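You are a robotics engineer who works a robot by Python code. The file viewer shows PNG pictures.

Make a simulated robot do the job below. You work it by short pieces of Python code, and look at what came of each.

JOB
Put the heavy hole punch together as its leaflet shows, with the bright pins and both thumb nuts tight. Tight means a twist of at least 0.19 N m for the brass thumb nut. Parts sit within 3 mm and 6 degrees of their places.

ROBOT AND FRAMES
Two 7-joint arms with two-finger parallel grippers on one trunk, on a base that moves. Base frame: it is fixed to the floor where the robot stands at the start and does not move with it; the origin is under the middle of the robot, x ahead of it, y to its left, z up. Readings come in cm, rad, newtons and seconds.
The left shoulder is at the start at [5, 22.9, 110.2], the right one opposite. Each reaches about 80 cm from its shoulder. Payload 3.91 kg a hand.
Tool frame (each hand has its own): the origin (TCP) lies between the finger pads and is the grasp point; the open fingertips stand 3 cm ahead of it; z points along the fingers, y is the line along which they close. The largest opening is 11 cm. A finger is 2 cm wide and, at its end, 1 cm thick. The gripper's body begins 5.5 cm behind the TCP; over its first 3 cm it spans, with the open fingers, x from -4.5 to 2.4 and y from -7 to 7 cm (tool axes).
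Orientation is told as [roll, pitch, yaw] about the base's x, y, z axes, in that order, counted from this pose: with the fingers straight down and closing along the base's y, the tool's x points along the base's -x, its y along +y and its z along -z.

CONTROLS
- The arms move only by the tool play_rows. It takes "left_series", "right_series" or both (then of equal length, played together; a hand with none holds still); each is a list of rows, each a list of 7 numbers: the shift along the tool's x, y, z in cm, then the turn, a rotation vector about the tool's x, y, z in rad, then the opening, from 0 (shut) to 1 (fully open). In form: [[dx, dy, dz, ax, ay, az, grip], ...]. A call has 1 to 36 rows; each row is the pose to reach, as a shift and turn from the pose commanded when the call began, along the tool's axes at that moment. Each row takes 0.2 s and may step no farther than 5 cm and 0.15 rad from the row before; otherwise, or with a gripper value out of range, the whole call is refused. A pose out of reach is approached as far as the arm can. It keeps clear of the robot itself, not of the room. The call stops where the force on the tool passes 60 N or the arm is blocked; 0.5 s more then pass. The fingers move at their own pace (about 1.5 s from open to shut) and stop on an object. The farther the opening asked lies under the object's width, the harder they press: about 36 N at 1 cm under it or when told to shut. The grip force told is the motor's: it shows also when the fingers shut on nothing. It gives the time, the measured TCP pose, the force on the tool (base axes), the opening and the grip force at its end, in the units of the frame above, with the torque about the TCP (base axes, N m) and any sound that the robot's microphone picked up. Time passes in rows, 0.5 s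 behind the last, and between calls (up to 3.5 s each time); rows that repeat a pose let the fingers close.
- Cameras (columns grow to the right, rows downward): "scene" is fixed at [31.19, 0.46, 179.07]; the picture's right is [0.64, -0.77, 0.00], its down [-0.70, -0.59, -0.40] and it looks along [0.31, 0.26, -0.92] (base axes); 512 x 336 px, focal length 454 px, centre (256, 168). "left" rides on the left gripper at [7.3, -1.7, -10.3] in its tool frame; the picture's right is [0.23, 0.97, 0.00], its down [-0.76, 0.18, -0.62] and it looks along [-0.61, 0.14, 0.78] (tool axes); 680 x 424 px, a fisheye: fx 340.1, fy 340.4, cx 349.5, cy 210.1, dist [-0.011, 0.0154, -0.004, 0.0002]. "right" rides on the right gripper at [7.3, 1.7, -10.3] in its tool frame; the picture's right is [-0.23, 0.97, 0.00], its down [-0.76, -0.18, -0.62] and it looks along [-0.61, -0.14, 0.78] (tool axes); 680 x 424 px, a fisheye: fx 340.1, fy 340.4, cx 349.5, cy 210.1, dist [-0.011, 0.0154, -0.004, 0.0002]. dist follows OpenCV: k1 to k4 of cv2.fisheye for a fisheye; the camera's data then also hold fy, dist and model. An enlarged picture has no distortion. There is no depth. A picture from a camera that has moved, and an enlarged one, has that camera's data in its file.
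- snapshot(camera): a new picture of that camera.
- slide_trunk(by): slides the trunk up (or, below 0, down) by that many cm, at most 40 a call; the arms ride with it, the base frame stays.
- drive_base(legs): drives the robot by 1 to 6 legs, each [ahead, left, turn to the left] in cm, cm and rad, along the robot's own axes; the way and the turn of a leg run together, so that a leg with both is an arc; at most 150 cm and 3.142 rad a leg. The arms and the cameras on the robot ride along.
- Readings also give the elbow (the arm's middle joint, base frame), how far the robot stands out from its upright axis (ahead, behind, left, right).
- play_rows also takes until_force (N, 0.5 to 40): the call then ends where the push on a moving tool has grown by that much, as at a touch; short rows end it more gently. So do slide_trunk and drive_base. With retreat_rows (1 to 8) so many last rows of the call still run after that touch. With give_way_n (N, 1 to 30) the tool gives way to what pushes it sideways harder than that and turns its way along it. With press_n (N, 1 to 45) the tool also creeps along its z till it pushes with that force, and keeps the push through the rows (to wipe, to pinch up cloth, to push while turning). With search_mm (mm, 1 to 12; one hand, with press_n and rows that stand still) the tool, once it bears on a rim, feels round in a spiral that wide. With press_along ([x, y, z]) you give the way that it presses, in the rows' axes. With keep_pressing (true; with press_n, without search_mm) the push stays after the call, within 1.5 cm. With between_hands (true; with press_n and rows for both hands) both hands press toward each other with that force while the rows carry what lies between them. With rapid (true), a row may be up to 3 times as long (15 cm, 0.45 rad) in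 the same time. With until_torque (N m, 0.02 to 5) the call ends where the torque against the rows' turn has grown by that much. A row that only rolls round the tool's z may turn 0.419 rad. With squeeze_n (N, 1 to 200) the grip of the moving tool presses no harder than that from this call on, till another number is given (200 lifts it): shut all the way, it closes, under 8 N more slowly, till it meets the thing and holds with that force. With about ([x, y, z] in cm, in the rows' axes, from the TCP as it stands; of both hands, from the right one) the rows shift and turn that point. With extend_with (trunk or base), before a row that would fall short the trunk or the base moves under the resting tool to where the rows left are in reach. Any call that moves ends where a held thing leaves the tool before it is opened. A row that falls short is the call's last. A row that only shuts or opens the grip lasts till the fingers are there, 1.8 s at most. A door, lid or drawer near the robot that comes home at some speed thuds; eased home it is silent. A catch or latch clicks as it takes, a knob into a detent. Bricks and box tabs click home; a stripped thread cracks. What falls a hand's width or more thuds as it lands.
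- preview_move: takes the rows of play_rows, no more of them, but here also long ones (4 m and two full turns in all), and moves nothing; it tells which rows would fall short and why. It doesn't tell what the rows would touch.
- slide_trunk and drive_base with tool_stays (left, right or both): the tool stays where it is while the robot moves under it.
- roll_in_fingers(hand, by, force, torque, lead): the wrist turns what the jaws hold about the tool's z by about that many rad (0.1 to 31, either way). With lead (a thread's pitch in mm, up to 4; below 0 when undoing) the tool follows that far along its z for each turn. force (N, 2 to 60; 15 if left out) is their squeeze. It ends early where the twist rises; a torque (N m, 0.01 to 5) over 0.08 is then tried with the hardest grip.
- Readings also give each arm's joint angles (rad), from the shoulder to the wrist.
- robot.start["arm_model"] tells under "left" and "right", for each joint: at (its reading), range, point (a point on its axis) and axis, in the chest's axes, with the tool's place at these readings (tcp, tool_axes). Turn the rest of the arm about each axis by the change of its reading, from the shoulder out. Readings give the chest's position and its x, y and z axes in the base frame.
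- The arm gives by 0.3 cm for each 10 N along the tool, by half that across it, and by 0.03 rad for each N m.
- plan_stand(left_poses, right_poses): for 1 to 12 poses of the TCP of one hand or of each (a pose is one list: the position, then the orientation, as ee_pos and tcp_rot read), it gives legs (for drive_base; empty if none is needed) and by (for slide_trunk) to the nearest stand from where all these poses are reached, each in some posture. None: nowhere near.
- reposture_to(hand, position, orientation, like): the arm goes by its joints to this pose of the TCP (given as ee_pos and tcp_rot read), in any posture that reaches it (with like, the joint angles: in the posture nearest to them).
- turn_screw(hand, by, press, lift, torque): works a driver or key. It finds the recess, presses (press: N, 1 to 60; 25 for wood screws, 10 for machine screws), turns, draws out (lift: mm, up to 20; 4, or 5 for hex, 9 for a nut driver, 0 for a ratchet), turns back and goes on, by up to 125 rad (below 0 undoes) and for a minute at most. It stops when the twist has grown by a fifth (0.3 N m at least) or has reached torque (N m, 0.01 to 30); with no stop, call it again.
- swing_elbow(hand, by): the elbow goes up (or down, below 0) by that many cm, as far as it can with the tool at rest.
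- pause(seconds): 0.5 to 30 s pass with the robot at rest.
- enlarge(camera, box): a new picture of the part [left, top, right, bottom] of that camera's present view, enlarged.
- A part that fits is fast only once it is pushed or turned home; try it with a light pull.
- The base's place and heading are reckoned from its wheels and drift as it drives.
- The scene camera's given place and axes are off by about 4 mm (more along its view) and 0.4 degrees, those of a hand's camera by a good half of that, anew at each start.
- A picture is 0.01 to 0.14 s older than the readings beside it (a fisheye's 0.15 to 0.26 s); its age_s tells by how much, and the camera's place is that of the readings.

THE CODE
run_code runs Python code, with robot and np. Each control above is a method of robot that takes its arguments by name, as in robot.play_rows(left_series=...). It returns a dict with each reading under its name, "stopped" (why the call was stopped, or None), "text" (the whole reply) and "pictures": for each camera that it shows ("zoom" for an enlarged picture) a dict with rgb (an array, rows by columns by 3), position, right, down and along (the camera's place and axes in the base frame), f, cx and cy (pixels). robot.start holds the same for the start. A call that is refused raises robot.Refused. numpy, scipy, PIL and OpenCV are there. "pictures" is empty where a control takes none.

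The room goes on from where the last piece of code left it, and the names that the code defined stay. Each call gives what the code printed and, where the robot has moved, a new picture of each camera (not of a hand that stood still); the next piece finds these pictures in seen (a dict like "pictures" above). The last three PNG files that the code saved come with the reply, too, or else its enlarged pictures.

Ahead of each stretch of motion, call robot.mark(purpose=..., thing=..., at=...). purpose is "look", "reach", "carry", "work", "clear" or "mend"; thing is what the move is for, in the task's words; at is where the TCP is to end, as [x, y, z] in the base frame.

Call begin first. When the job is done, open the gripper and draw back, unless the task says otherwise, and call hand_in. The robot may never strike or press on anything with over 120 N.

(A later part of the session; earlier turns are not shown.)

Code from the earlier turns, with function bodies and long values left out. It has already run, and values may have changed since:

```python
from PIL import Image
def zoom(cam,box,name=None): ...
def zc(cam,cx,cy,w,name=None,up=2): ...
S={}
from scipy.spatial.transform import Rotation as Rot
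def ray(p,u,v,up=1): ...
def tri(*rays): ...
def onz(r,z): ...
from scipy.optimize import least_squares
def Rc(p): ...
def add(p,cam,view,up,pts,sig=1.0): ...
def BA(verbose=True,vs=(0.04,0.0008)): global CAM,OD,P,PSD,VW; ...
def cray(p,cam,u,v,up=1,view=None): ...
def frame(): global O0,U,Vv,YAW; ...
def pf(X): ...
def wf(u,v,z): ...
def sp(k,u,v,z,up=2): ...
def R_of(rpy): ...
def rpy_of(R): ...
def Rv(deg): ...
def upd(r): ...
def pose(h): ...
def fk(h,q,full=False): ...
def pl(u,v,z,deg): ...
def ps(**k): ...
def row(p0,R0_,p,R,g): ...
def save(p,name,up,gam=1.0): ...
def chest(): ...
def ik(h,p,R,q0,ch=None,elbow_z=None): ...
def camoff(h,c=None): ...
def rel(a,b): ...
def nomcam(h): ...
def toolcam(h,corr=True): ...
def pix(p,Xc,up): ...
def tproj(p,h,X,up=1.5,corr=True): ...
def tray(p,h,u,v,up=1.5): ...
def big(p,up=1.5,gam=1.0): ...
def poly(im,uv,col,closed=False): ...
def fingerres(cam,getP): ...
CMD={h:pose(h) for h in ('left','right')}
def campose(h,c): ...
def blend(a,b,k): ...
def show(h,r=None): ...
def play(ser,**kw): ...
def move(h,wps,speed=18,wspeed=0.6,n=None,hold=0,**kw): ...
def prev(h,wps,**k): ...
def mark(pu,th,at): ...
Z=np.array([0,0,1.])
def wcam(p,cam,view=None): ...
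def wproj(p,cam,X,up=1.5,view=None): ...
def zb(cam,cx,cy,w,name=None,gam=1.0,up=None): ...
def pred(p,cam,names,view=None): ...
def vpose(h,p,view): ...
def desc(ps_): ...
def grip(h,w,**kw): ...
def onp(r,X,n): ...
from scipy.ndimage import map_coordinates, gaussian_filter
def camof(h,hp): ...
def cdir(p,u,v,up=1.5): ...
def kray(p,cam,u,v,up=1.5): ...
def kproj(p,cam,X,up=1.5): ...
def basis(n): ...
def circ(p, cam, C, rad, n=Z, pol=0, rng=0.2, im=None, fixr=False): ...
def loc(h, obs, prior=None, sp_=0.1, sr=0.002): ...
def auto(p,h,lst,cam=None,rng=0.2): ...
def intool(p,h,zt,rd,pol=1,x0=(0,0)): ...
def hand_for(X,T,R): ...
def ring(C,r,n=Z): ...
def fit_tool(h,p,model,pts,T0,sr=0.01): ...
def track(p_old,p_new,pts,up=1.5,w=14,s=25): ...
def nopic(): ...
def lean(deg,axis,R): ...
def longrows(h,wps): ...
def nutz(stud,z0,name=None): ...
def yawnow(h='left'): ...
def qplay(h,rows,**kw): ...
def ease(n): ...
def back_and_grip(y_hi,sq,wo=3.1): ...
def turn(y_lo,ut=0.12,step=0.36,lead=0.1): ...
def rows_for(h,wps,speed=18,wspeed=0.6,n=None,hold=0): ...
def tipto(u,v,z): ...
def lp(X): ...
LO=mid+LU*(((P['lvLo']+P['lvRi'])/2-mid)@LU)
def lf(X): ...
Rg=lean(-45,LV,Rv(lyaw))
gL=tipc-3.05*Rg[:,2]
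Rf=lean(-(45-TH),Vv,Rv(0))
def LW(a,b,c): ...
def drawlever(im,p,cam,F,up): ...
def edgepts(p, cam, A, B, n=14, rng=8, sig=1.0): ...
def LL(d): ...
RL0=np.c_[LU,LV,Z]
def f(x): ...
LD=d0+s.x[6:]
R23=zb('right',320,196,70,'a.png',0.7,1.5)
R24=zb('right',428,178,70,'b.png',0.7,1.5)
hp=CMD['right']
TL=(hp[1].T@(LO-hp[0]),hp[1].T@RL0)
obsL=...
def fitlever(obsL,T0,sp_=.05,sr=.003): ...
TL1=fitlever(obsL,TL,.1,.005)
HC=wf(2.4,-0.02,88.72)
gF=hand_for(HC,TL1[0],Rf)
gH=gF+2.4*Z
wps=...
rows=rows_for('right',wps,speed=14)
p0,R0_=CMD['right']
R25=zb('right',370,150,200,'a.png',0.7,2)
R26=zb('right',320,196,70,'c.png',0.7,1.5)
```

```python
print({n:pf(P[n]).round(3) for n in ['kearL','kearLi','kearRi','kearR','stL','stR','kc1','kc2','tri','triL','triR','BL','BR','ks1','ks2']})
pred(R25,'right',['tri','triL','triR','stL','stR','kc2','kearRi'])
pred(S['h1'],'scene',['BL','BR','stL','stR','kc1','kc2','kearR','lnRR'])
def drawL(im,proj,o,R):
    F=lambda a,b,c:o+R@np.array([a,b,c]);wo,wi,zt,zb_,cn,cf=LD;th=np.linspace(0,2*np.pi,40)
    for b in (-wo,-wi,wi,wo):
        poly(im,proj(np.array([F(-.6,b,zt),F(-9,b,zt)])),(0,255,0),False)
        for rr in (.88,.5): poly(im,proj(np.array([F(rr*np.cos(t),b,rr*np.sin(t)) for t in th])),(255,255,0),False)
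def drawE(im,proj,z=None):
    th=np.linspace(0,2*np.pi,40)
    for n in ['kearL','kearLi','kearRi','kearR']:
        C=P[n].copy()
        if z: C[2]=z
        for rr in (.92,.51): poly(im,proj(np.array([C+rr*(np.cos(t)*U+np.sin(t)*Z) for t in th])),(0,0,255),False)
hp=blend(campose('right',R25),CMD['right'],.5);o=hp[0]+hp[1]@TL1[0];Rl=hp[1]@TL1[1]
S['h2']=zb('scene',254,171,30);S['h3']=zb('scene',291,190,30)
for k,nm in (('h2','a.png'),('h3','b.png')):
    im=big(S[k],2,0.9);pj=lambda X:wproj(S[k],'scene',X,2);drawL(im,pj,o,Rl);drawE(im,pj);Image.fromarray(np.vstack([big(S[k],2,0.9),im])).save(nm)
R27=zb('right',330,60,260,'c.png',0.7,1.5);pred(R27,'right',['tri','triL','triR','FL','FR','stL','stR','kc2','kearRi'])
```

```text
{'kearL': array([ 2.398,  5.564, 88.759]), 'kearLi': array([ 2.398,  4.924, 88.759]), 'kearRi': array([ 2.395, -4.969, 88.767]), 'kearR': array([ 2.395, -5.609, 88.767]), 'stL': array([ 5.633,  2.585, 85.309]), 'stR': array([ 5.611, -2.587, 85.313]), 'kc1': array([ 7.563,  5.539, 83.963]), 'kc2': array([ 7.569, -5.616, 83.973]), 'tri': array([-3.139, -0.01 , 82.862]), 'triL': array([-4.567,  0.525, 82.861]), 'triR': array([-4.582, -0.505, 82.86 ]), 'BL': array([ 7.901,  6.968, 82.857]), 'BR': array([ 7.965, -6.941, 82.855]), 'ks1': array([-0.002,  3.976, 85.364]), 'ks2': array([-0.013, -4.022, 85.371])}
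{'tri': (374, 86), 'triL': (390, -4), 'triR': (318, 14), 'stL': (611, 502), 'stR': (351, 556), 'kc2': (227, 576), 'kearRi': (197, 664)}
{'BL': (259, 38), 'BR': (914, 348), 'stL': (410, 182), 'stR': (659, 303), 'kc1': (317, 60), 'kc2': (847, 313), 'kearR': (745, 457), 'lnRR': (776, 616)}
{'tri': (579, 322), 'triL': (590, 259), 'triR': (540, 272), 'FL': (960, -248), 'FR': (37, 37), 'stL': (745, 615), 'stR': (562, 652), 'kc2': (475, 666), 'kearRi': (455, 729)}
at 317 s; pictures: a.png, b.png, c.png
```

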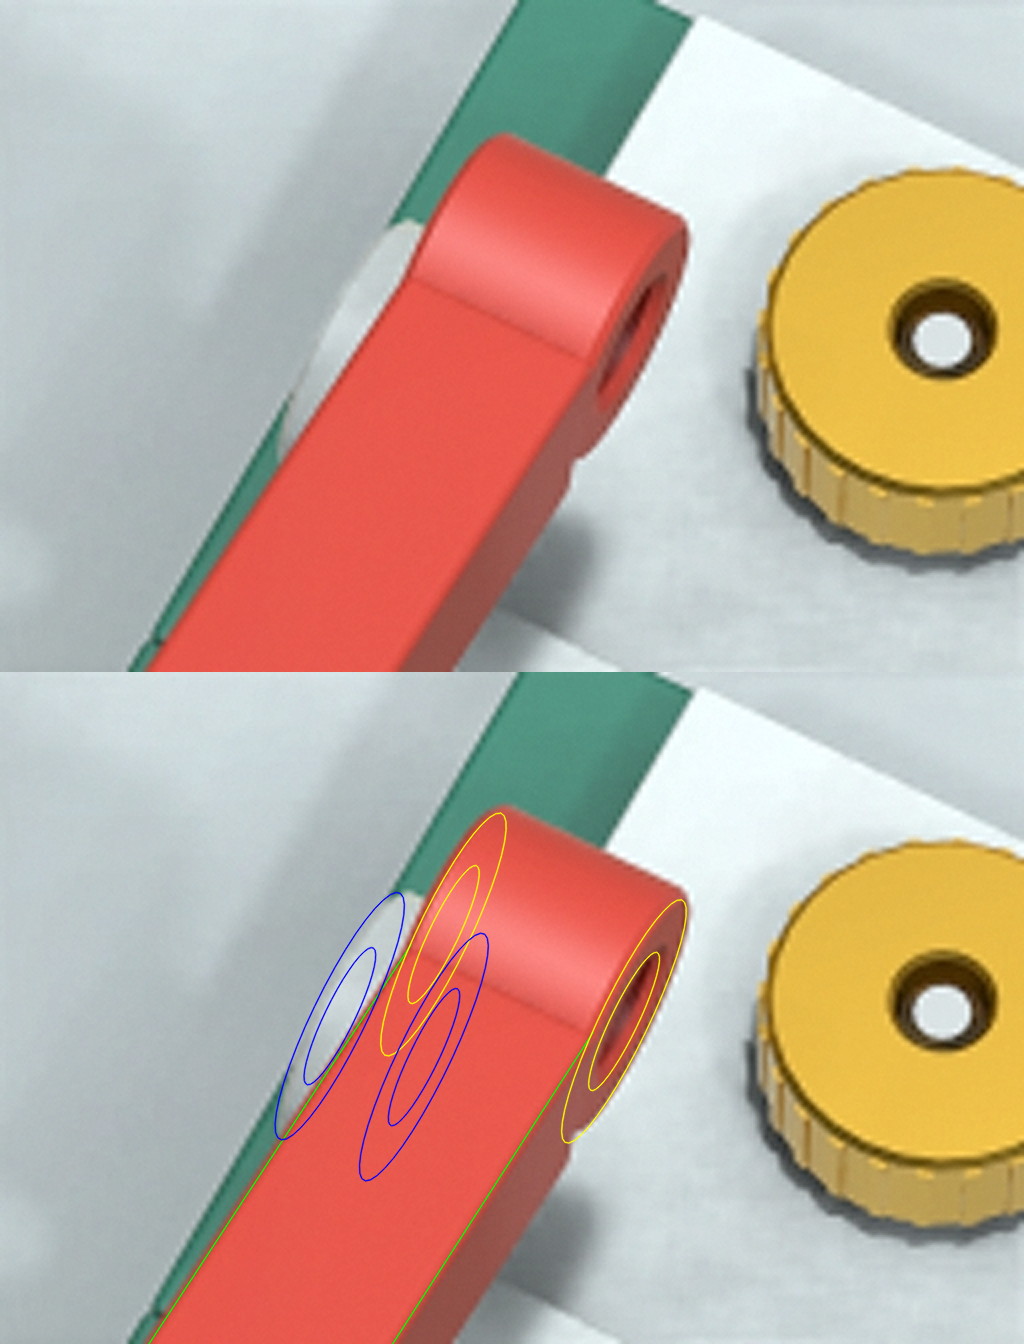

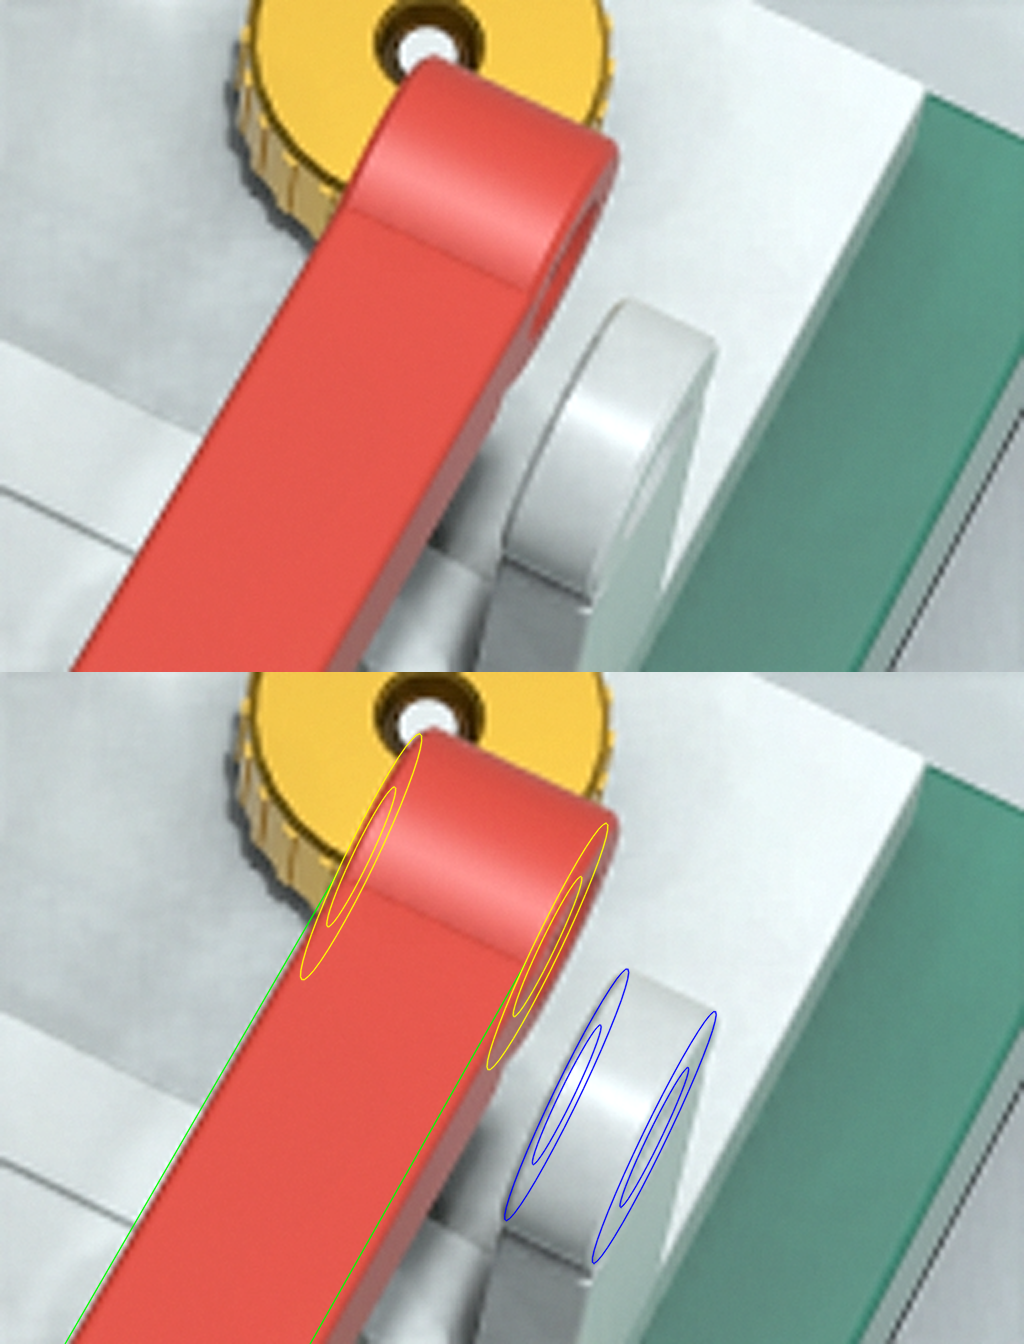

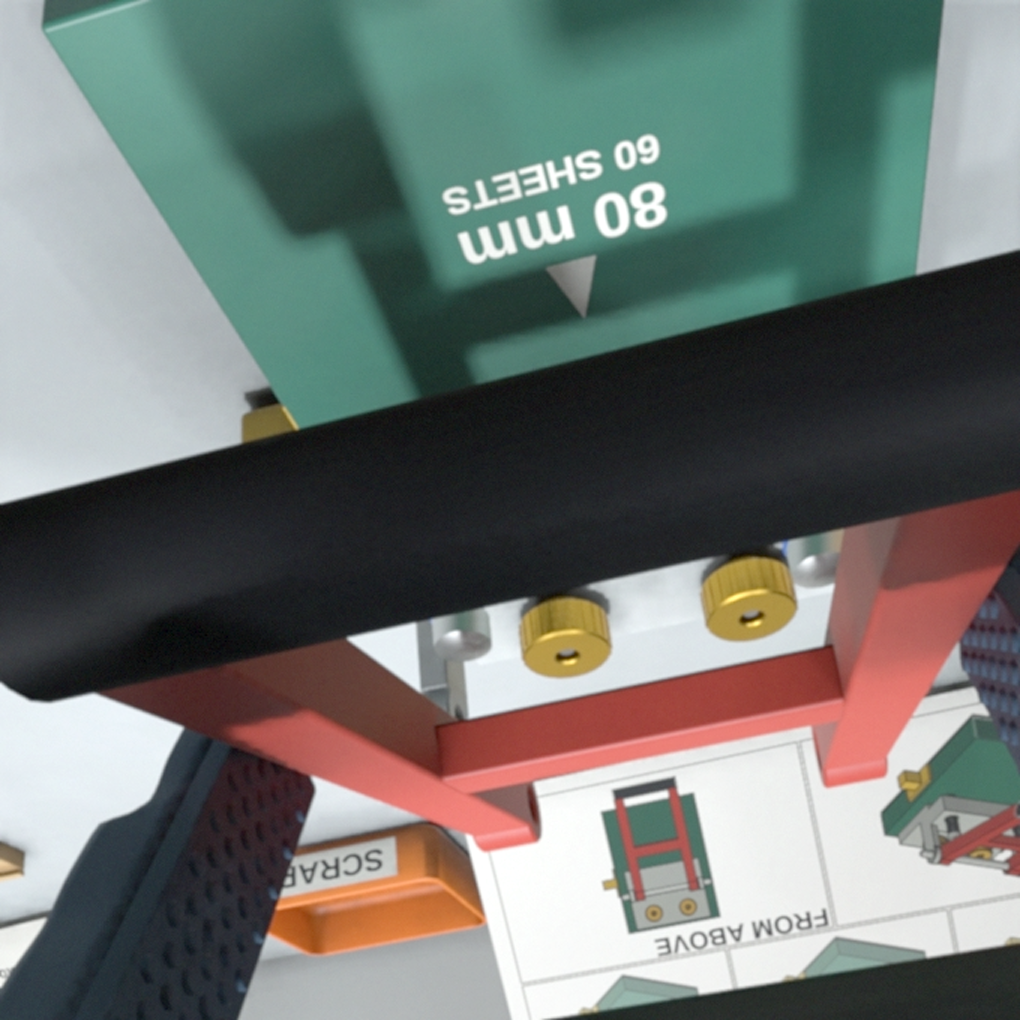

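```python
a=loc('right',[(R27,{'tri':(585,318),'triL':(597,255),'triR':(547,266),'FR':(46,27)}),(R25,{'stL':(619.3,498.5),'stR':(357.3,553.5)}),(R26,{'kc2':(436,46)})],sp_=.15,sr=.003)
def eyes(hp): 
    o=hp[0]+hp[1]@TL1[0];Rl=hp[1]@TL1[1];return pf(o+4.7*Rl[:,1]),pf(o-4.7*Rl[:,1])
print(eyes(a),eyes(hp),eyes(CMD['right']))
# scene: hole centres
for k,uv in (('h2',(633,337)),('h3',(564,269))):
    for z in (91.05,91.15,91.25): print(k,pf(sp(k,*uv,z)))
print(pf(sp('h3',658,467,88.76)),pf(sp('h3',658,467,88.66)), pf(cray(S['h3'],'scene',658,467,2)[0]))
```

```text
loc (array([-8.807, -0.101, 96.276]), array([ -0.01, -30.93,   0.44])) res [0.3 0.4 0.4 1.1 0.7 0.4 0.7] cmd [-8.841  0.006 96.219]
(array([ 2.398,  4.657, 91.153]), array([ 2.457, -4.743, 91.173])) (array([ 2.366,  4.743, 91.134]), array([ 2.386, -4.657, 91.149])) (array([ 2.407,  4.68 , 91.111]), array([ 2.393, -4.72 , 91.129]))
h2 [ 2.506  3.396 91.05 ]
h2 [ 2.469  3.377 91.15 ]
h2 [ 2.432  3.358 91.25 ]
h3 [ 2.507 -4.717 91.05 ]
h3 [ 2.47  -4.727 91.15 ]
h3 [ 2.433 -4.737 91.25 ]
[ 2.399 -5.641 88.76 ] [ 2.435 -5.632 88.66 ] [-30.163 -13.575 178.642]
at 317 s; pictures: none, as the robot has not moved
```

```python
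dl=-0.055*U-0.015*Vv+(88.75-91.16)*Z
tgt=CMD['right'][0]+dl
r=move('right',[(tgt,None,None)],speed=2.5,until_force=4,hold=2)
R28=zb('right',316,196,70,'a.png',0.7,1.5);R29=zb('right',432,178,70,'b.png',0.7,1.5)
S['h4']=zb('scene',254,174,30);S['h5']=zb('scene',292,193,30)
Image.fromarray(np.vstack([big(S['h4'],2,1.1),big(S['h5'],2,1.1)])).save('c.png')
```

```text
right meas [-8.938 -0.152 93.96 ] rot [  0.06 -31.4   -0.02] cmd [-8.896 -0.009 93.809] w 9.42 gf 36.3 F [0.3, -0.6, 0.4] T [0.07, -0.11, 0.01] q [2.037, 0.012, -1.845, 2.051, -1.796, 1.326, -1.138]
stopped: None {'left_mean force': [0.3, -0.34, 0.27], 'right_mean force': [-0.01, 0.25, 0.02], "right joints allow a turn about the tool's z of": [4.363, -1.92]} chest z [14.67, 8.18, 108.62]
at 319 s; pictures: scene, right, a.png, b.png, c.png
```

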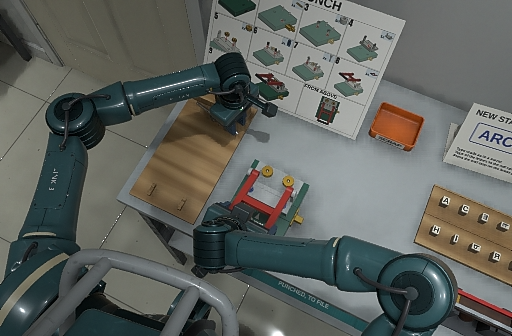

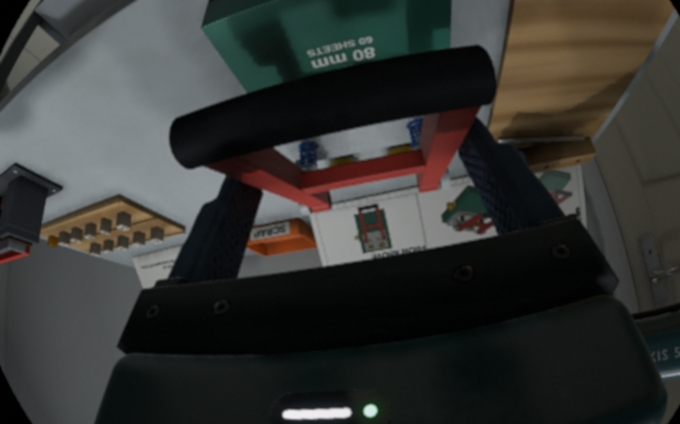

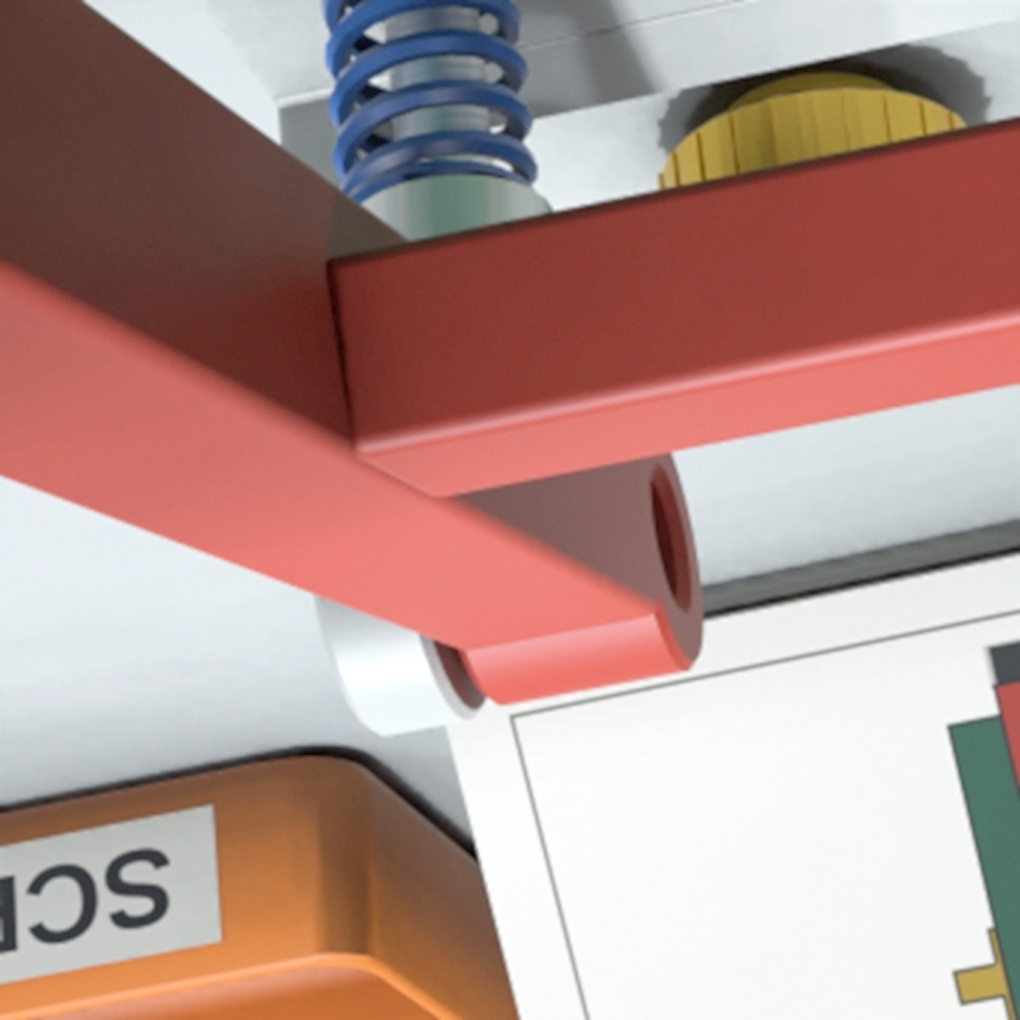

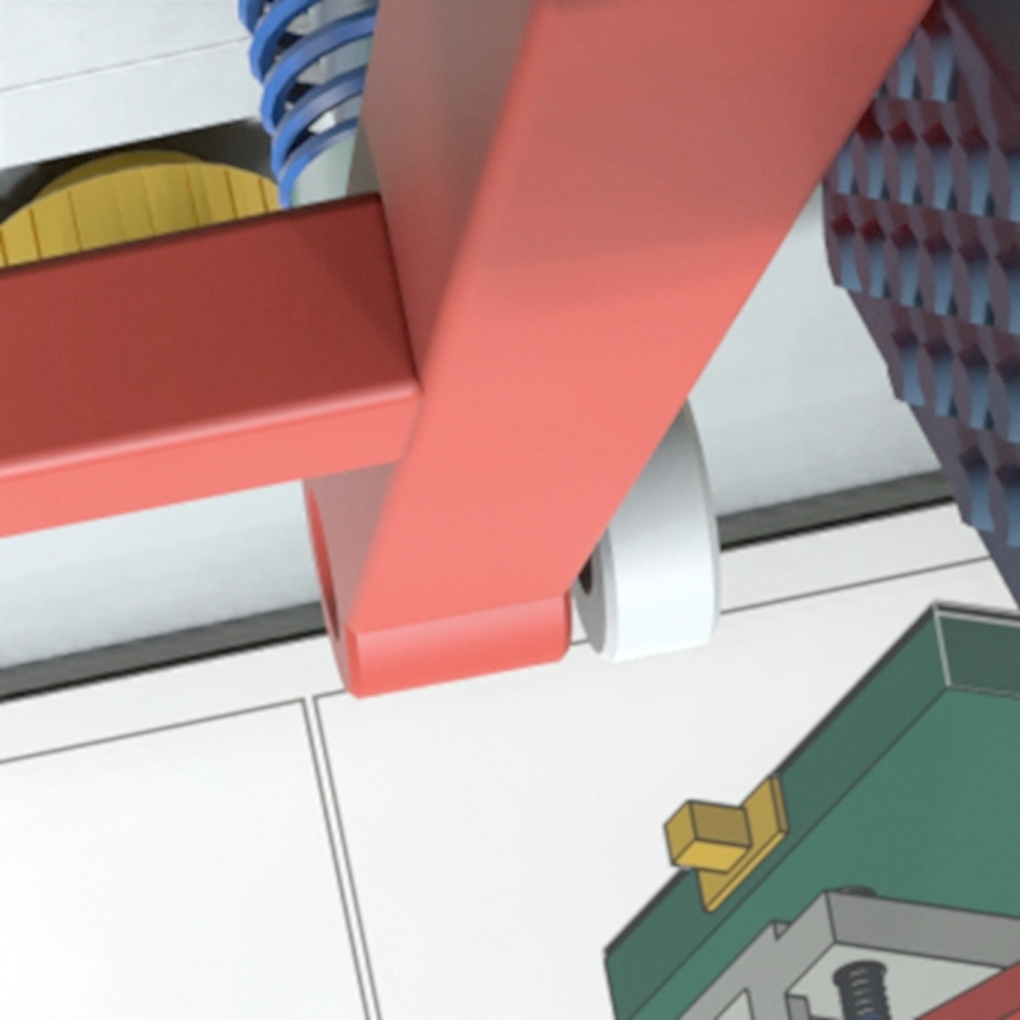

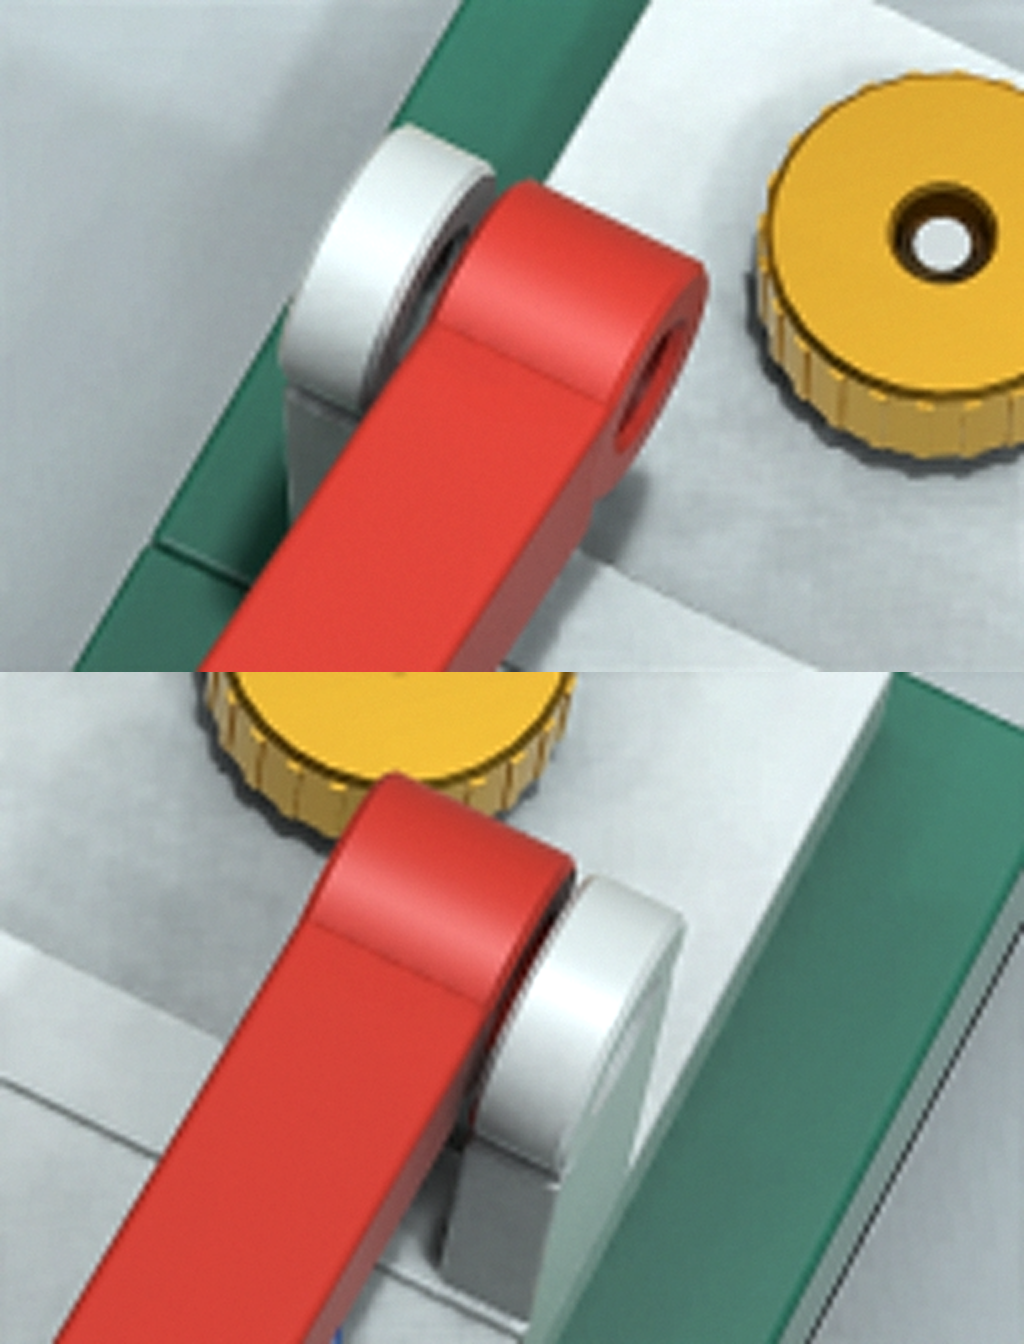

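```python
def zavg(cam,cx,cy,w,n=4):
    ps=[zb(cam,cx,cy,w) for _ in range(n)];p=dict(ps[0]);p['rgb']=np.mean([q['rgb'] for q in ps],0).astype(np.uint8);return p
R30=zavg('right',432,182,36);R31=zavg('right',317,202,36)
Image.fromarray(big(R30,1.5,0.9)).save('a.png');Image.fromarray(big(R31,1.5,0.9)).save('b.png')
S['h6']=zavg('scene',254,174,20);S['h7']=zavg('scene',293,192,20)
Image.fromarray(np.vstack([big(S['h6'],2,1.1),big(S['h7'],2,1.6)])).save('c.png')
```

```text
at 319 s; pictures: a.png, b.png, c.png
```

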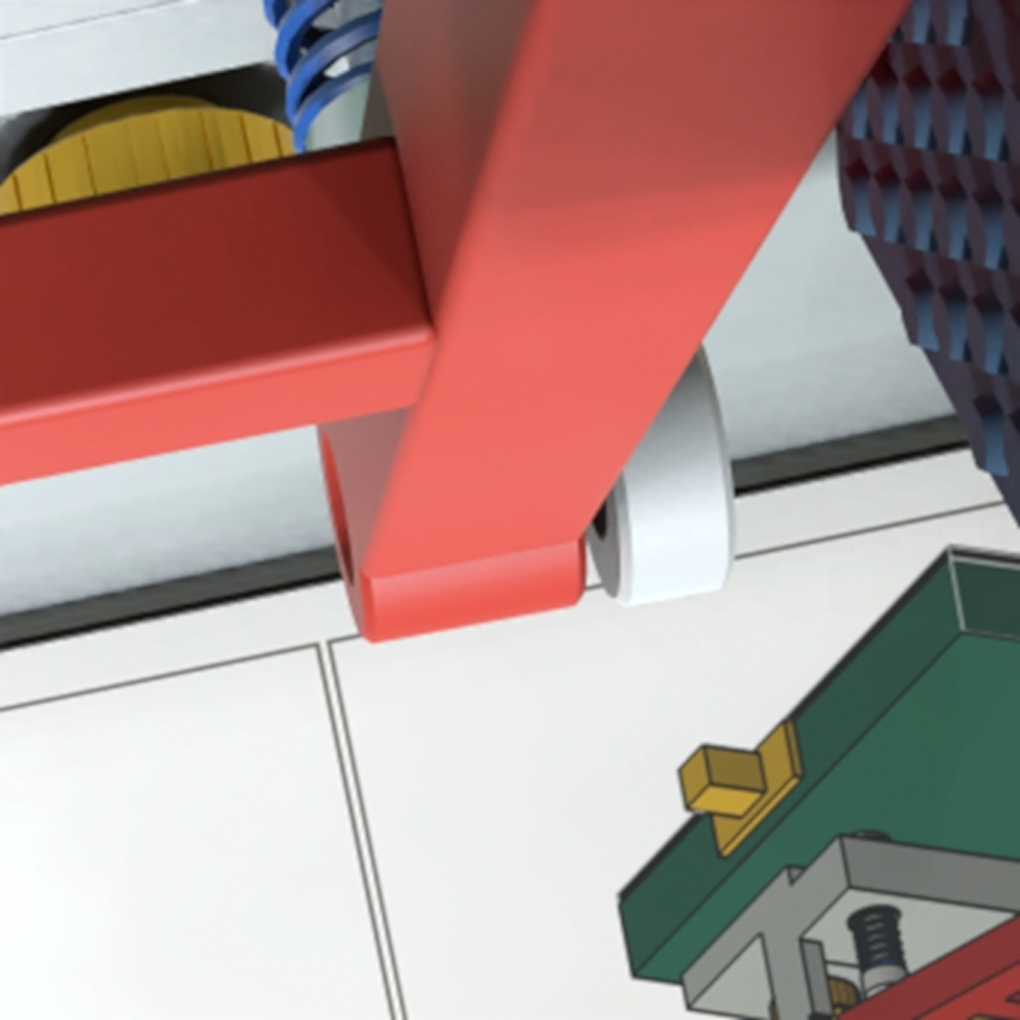

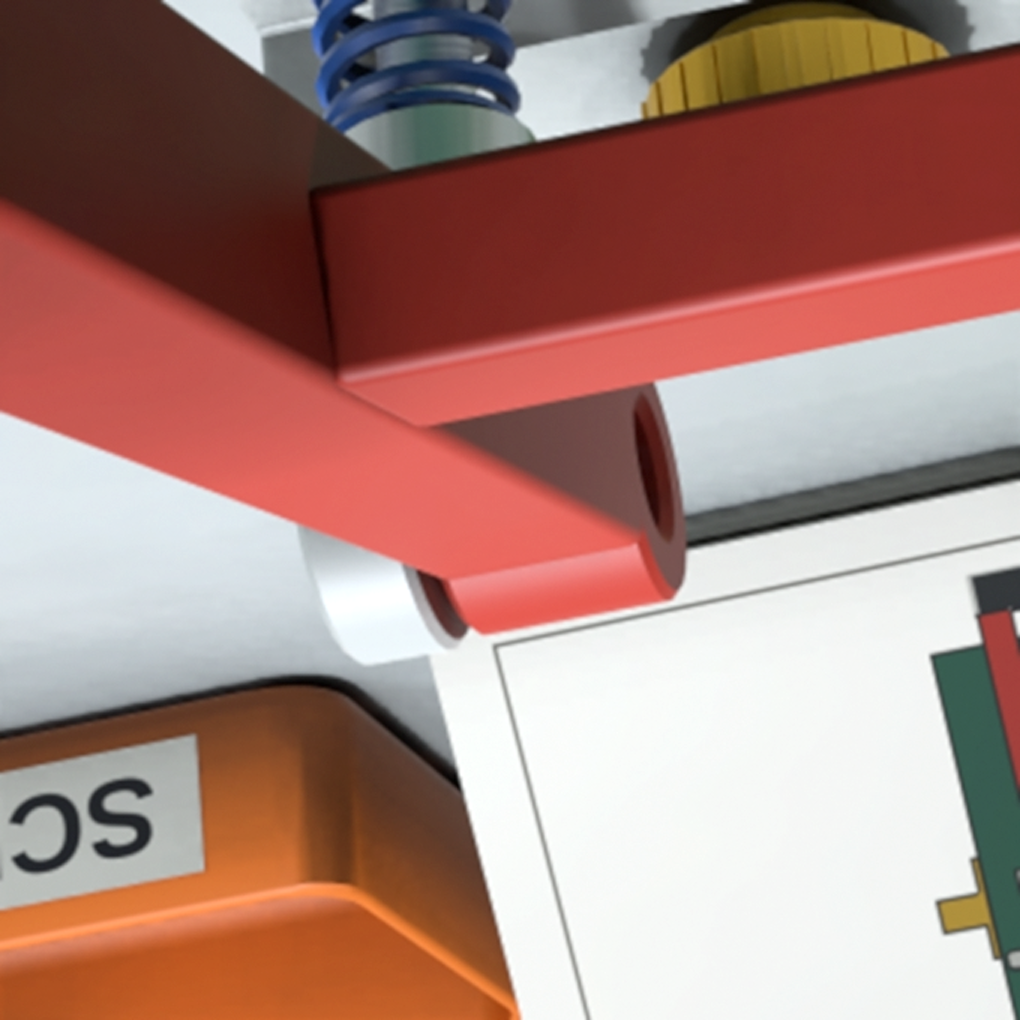

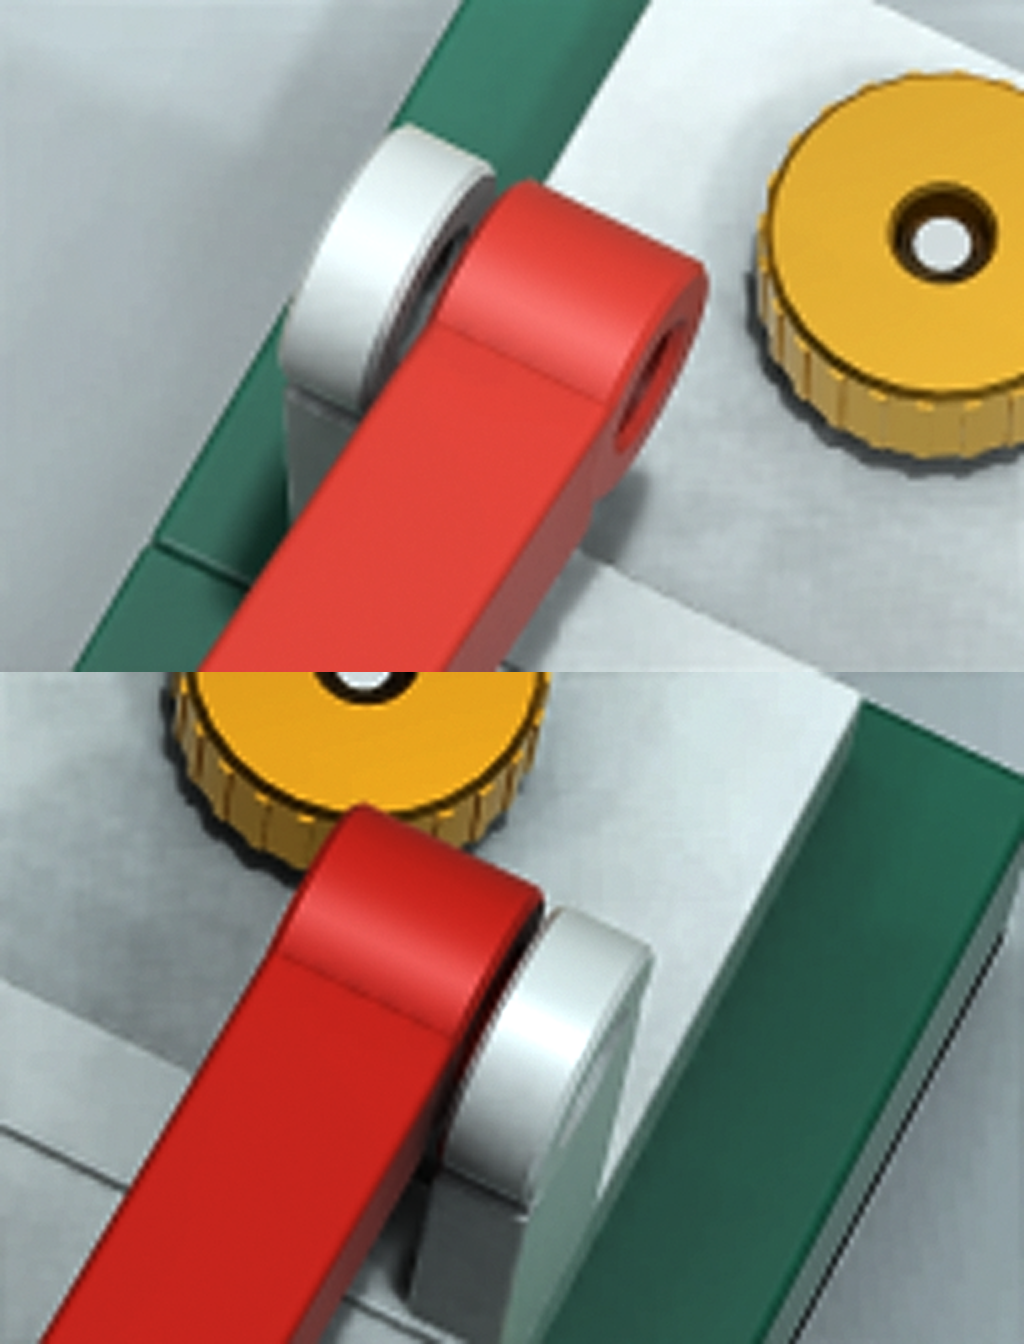

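```python
from PIL import ImageDraw
def rect(p,proj,o,v0,v1,C=None,smax=1.2,ppc=280,gam=1.0):
    C=wf(2.4,0,88.76) if C is None else C;d=C-o;d-=(d@Vv)*Vv;d/=np.linalg.norm(d);n=np.cross(d,Vv)
    if n@(U+Z)<0: n=-n
    vs=np.arange(v1,v0,-1/ppc);ss=np.arange(smax,-smax,-1/ppc)
    X=C+vs[None,:,None]*Vv+ss[:,None,None]*n;uv=proj(X.reshape(-1,3))
    im=np.stack([map_coordinates(p['rgb'][...,k].astype(float),[uv[:,1],uv[:,0]],order=3,mode='constant') for k in range(3)],-1).reshape(len(ss),len(vs),3)
    im=Image.fromarray((255*np.clip(im/255,0,1)**gam).astype(np.uint8));D=ImageDraw.Draw(im)
    for s_ in np.arange(-1,1.01,.5):
        y=(smax-s_)*ppc
        for x in range(0,len(vs),12): D.line([x,y,x+3,y],fill=(0,0,255))
        D.text((2,y),'%.1f'%s_,fill=(0,0,0))
    print('n',round(n@U,3),round(n@Z,3));return np.array(im)
def rects(kL,kR,name,gam=1.3):
    o=cray(S[kL],'scene',0,0)[0]
    A=rect(S[kL],lambda X:wproj(S[kL],'scene',X,1),o,2.6,6.2,gam=gam);B=rect(S[kR],lambda X:wproj(S[kR],'scene',X,1),o,-6.2,-2.6,gam=gam)
    Image.fromarray(np.hstack([A,B])).save(name)
def rectr(pL,pR,hp,name,gam=1.0):
    cam=camof('right',hp)
    A=rect(pL,lambda X:kproj(pL,cam,X,1),cam[0],2.6,6.2,gam=gam);B=rect(pR,lambda X:kproj(pR,cam,X,1),cam[0],-6.2,-2.6,gam=gam)
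    Image.fromarray(np.hstack([A,B])).save(name)
a2=(a[0]+dl,a[1])
rects('h6','h7','a.png');rectr(R30,R31,a2,'b.png')
S['e0']=S['b7'];rects('b7','b7','c.png')
```

```text
n 0.94 0.341
n 0.94 0.341
n 0.406 0.914
n 0.406 0.914
n 0.94 0.341
n 0.94 0.341
at 319 s; pictures: none, as the robot has not moved
```

```python
for nm in 'abc':
    I=np.array(Image.open(nm+'.png'));w=I.shape[1]//2;print(I.shape);Image.fromarray(np.vstack([I[:,:w],I[:,w:2*w]])).save(nm+'.png')
```

```text
(672, 2016, 3)
(672, 2016, 3)
(672, 2016, 3)
at 319 s; pictures: a.png, b.png, c.png
```

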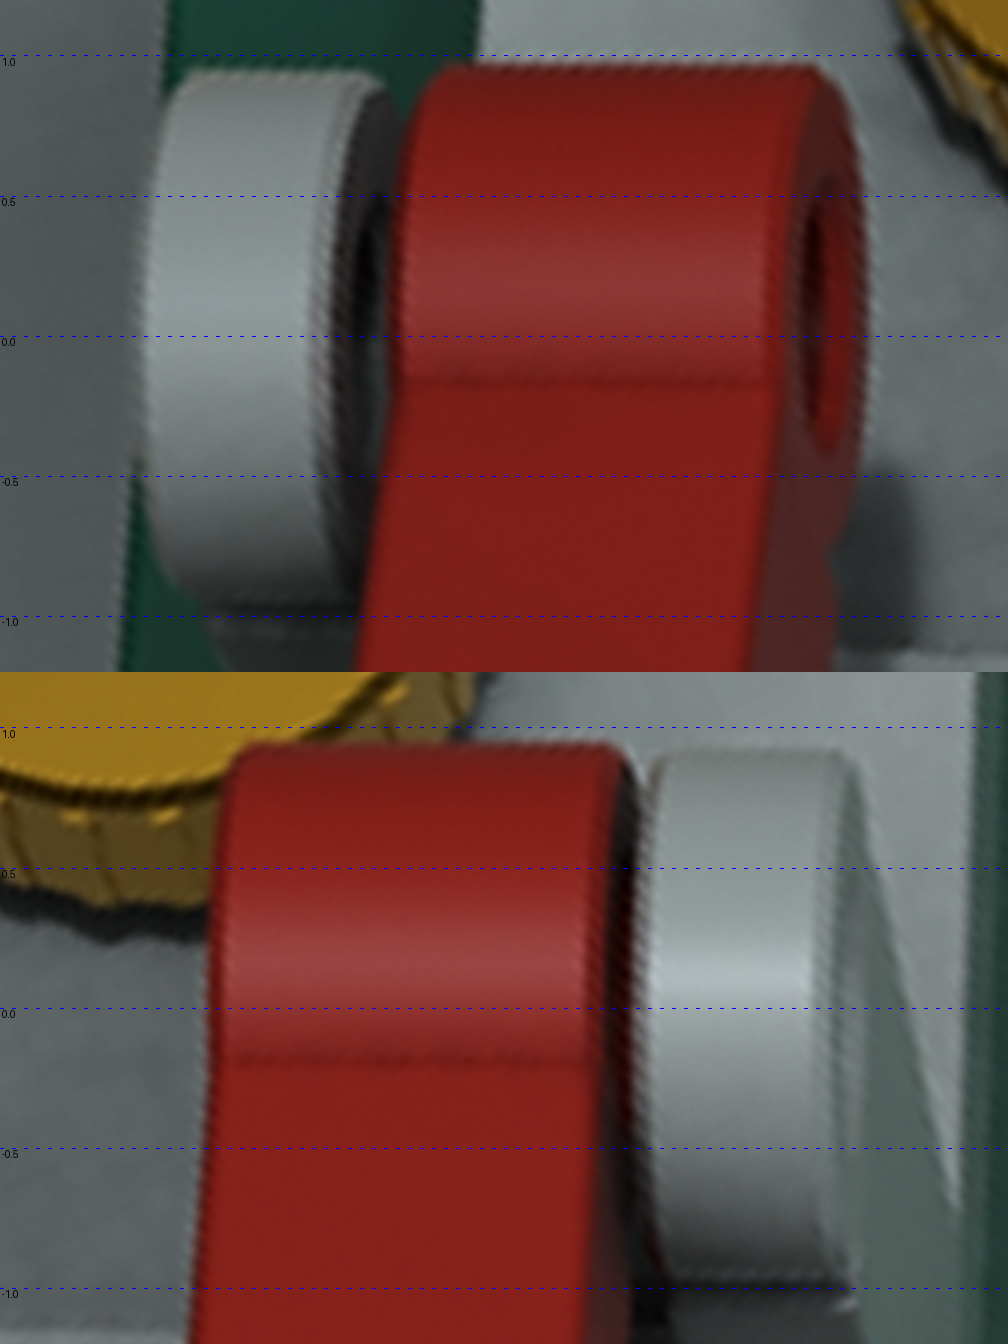

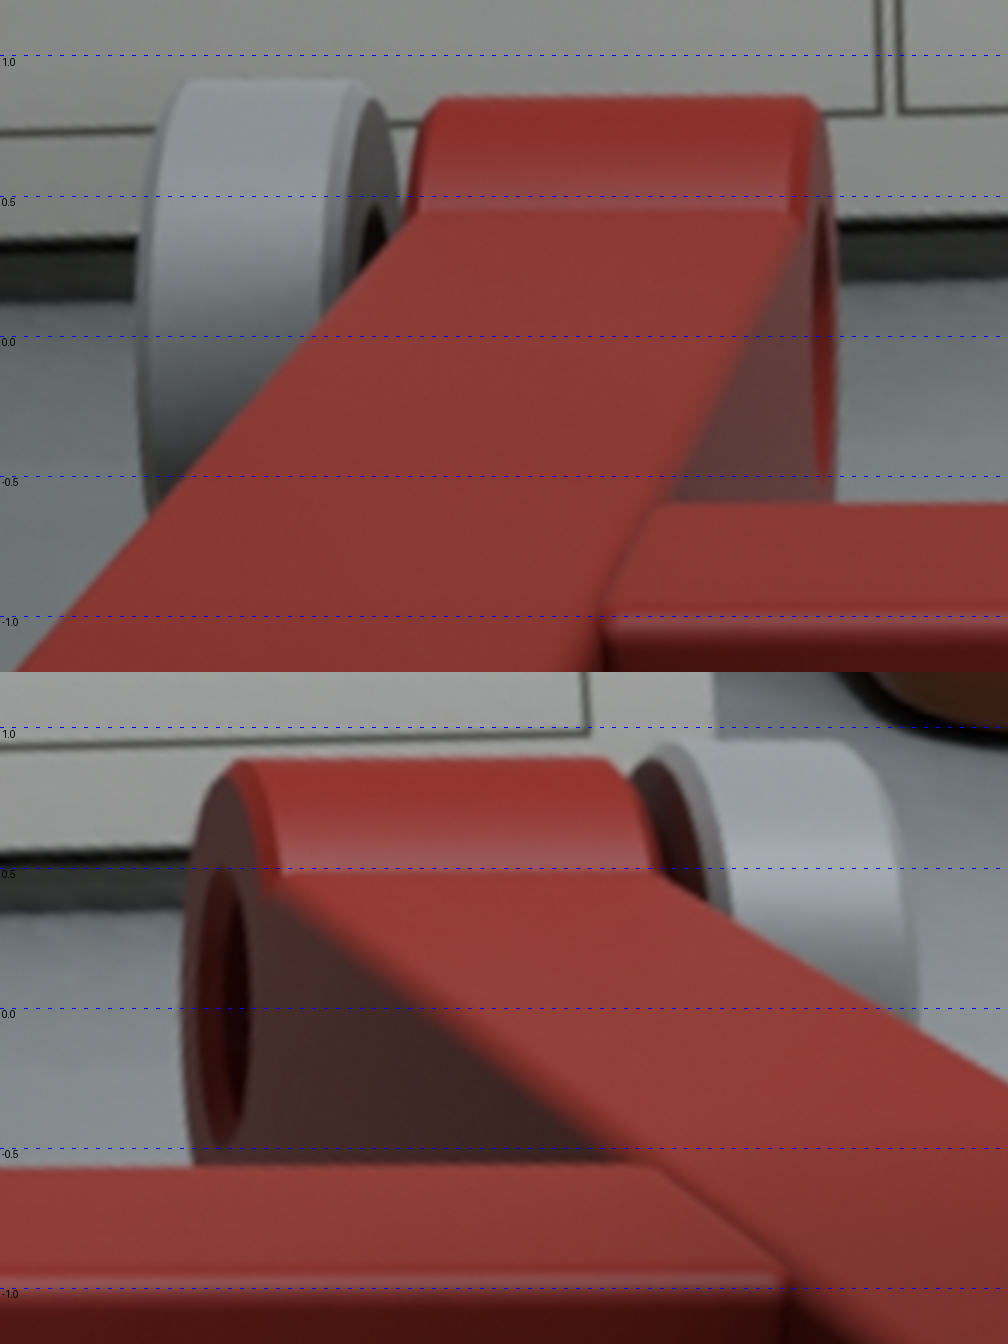

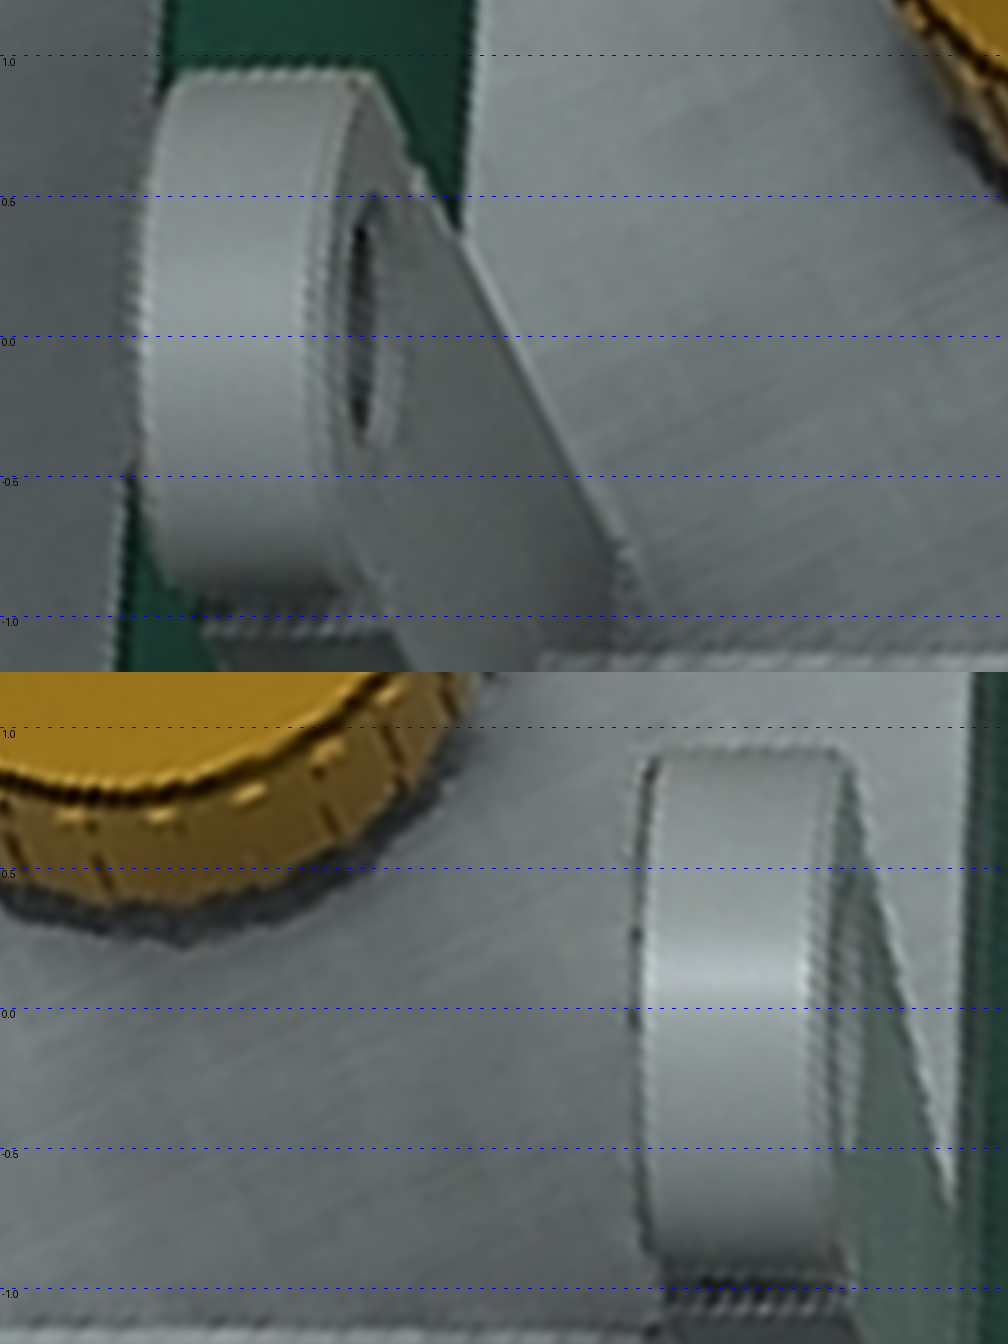

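```python
dl2=-0.104*U+0.04*Vv+0.05*Z
r=move('right',[(CMD['right'][0]+dl2,None,None)],n=2)
def check(nm1='a.png',nm2='b.png'):
    global R30,R31
    R30=zavg('right',432,182,36,2);R31=zavg('right',317,202,36,2);S['h6']=zavg('scene',254,174,20,2);S['h7']=zavg('scene',293,192,20,2)
    rects('h6','h7',nm1,0.8);rectr(R30,R31,a2,nm2,0.8)
    for nm in (nm1,nm2):
        I=np.array(Image.open(nm));w=I.shape[1]//2;Image.fromarray(np.vstack([I[:,:w],I[:,w:2*w]])).save(nm)
check()
L13=zb('left',345,130,200,'c.png',0.8);pred(L13,'left',['rodR','pbFR','pbBR','bdBR','pinCr'])
```

```text
right meas [-8.997  0.055 93.94 ] rot [  0.   -31.11  -0.13] cmd [-9.     0.031 93.859] w 9.42 gf 35.9 F [0.3, -0.3, -0.6] T [0.03, -0.03, 0.02] q [2.037, 0.012, -1.841, 2.051, -1.789, 1.328, -1.14]
stopped: None {"right joints allow a turn about the tool's z of": [4.363, -1.92]} chest z [14.67, 8.19, 108.61]
n 0.94 0.341
n 0.94 0.341
n 0.406 0.914
n 0.406 0.914
{'rodR': (530, 543), 'pbFR': (122, 614), 'pbBR': (-176, 623), 'bdBR': (-249, 429), 'pinCr': (-18, 935)}
at 319 s; pictures: scene, a.png, b.png, c.png
```

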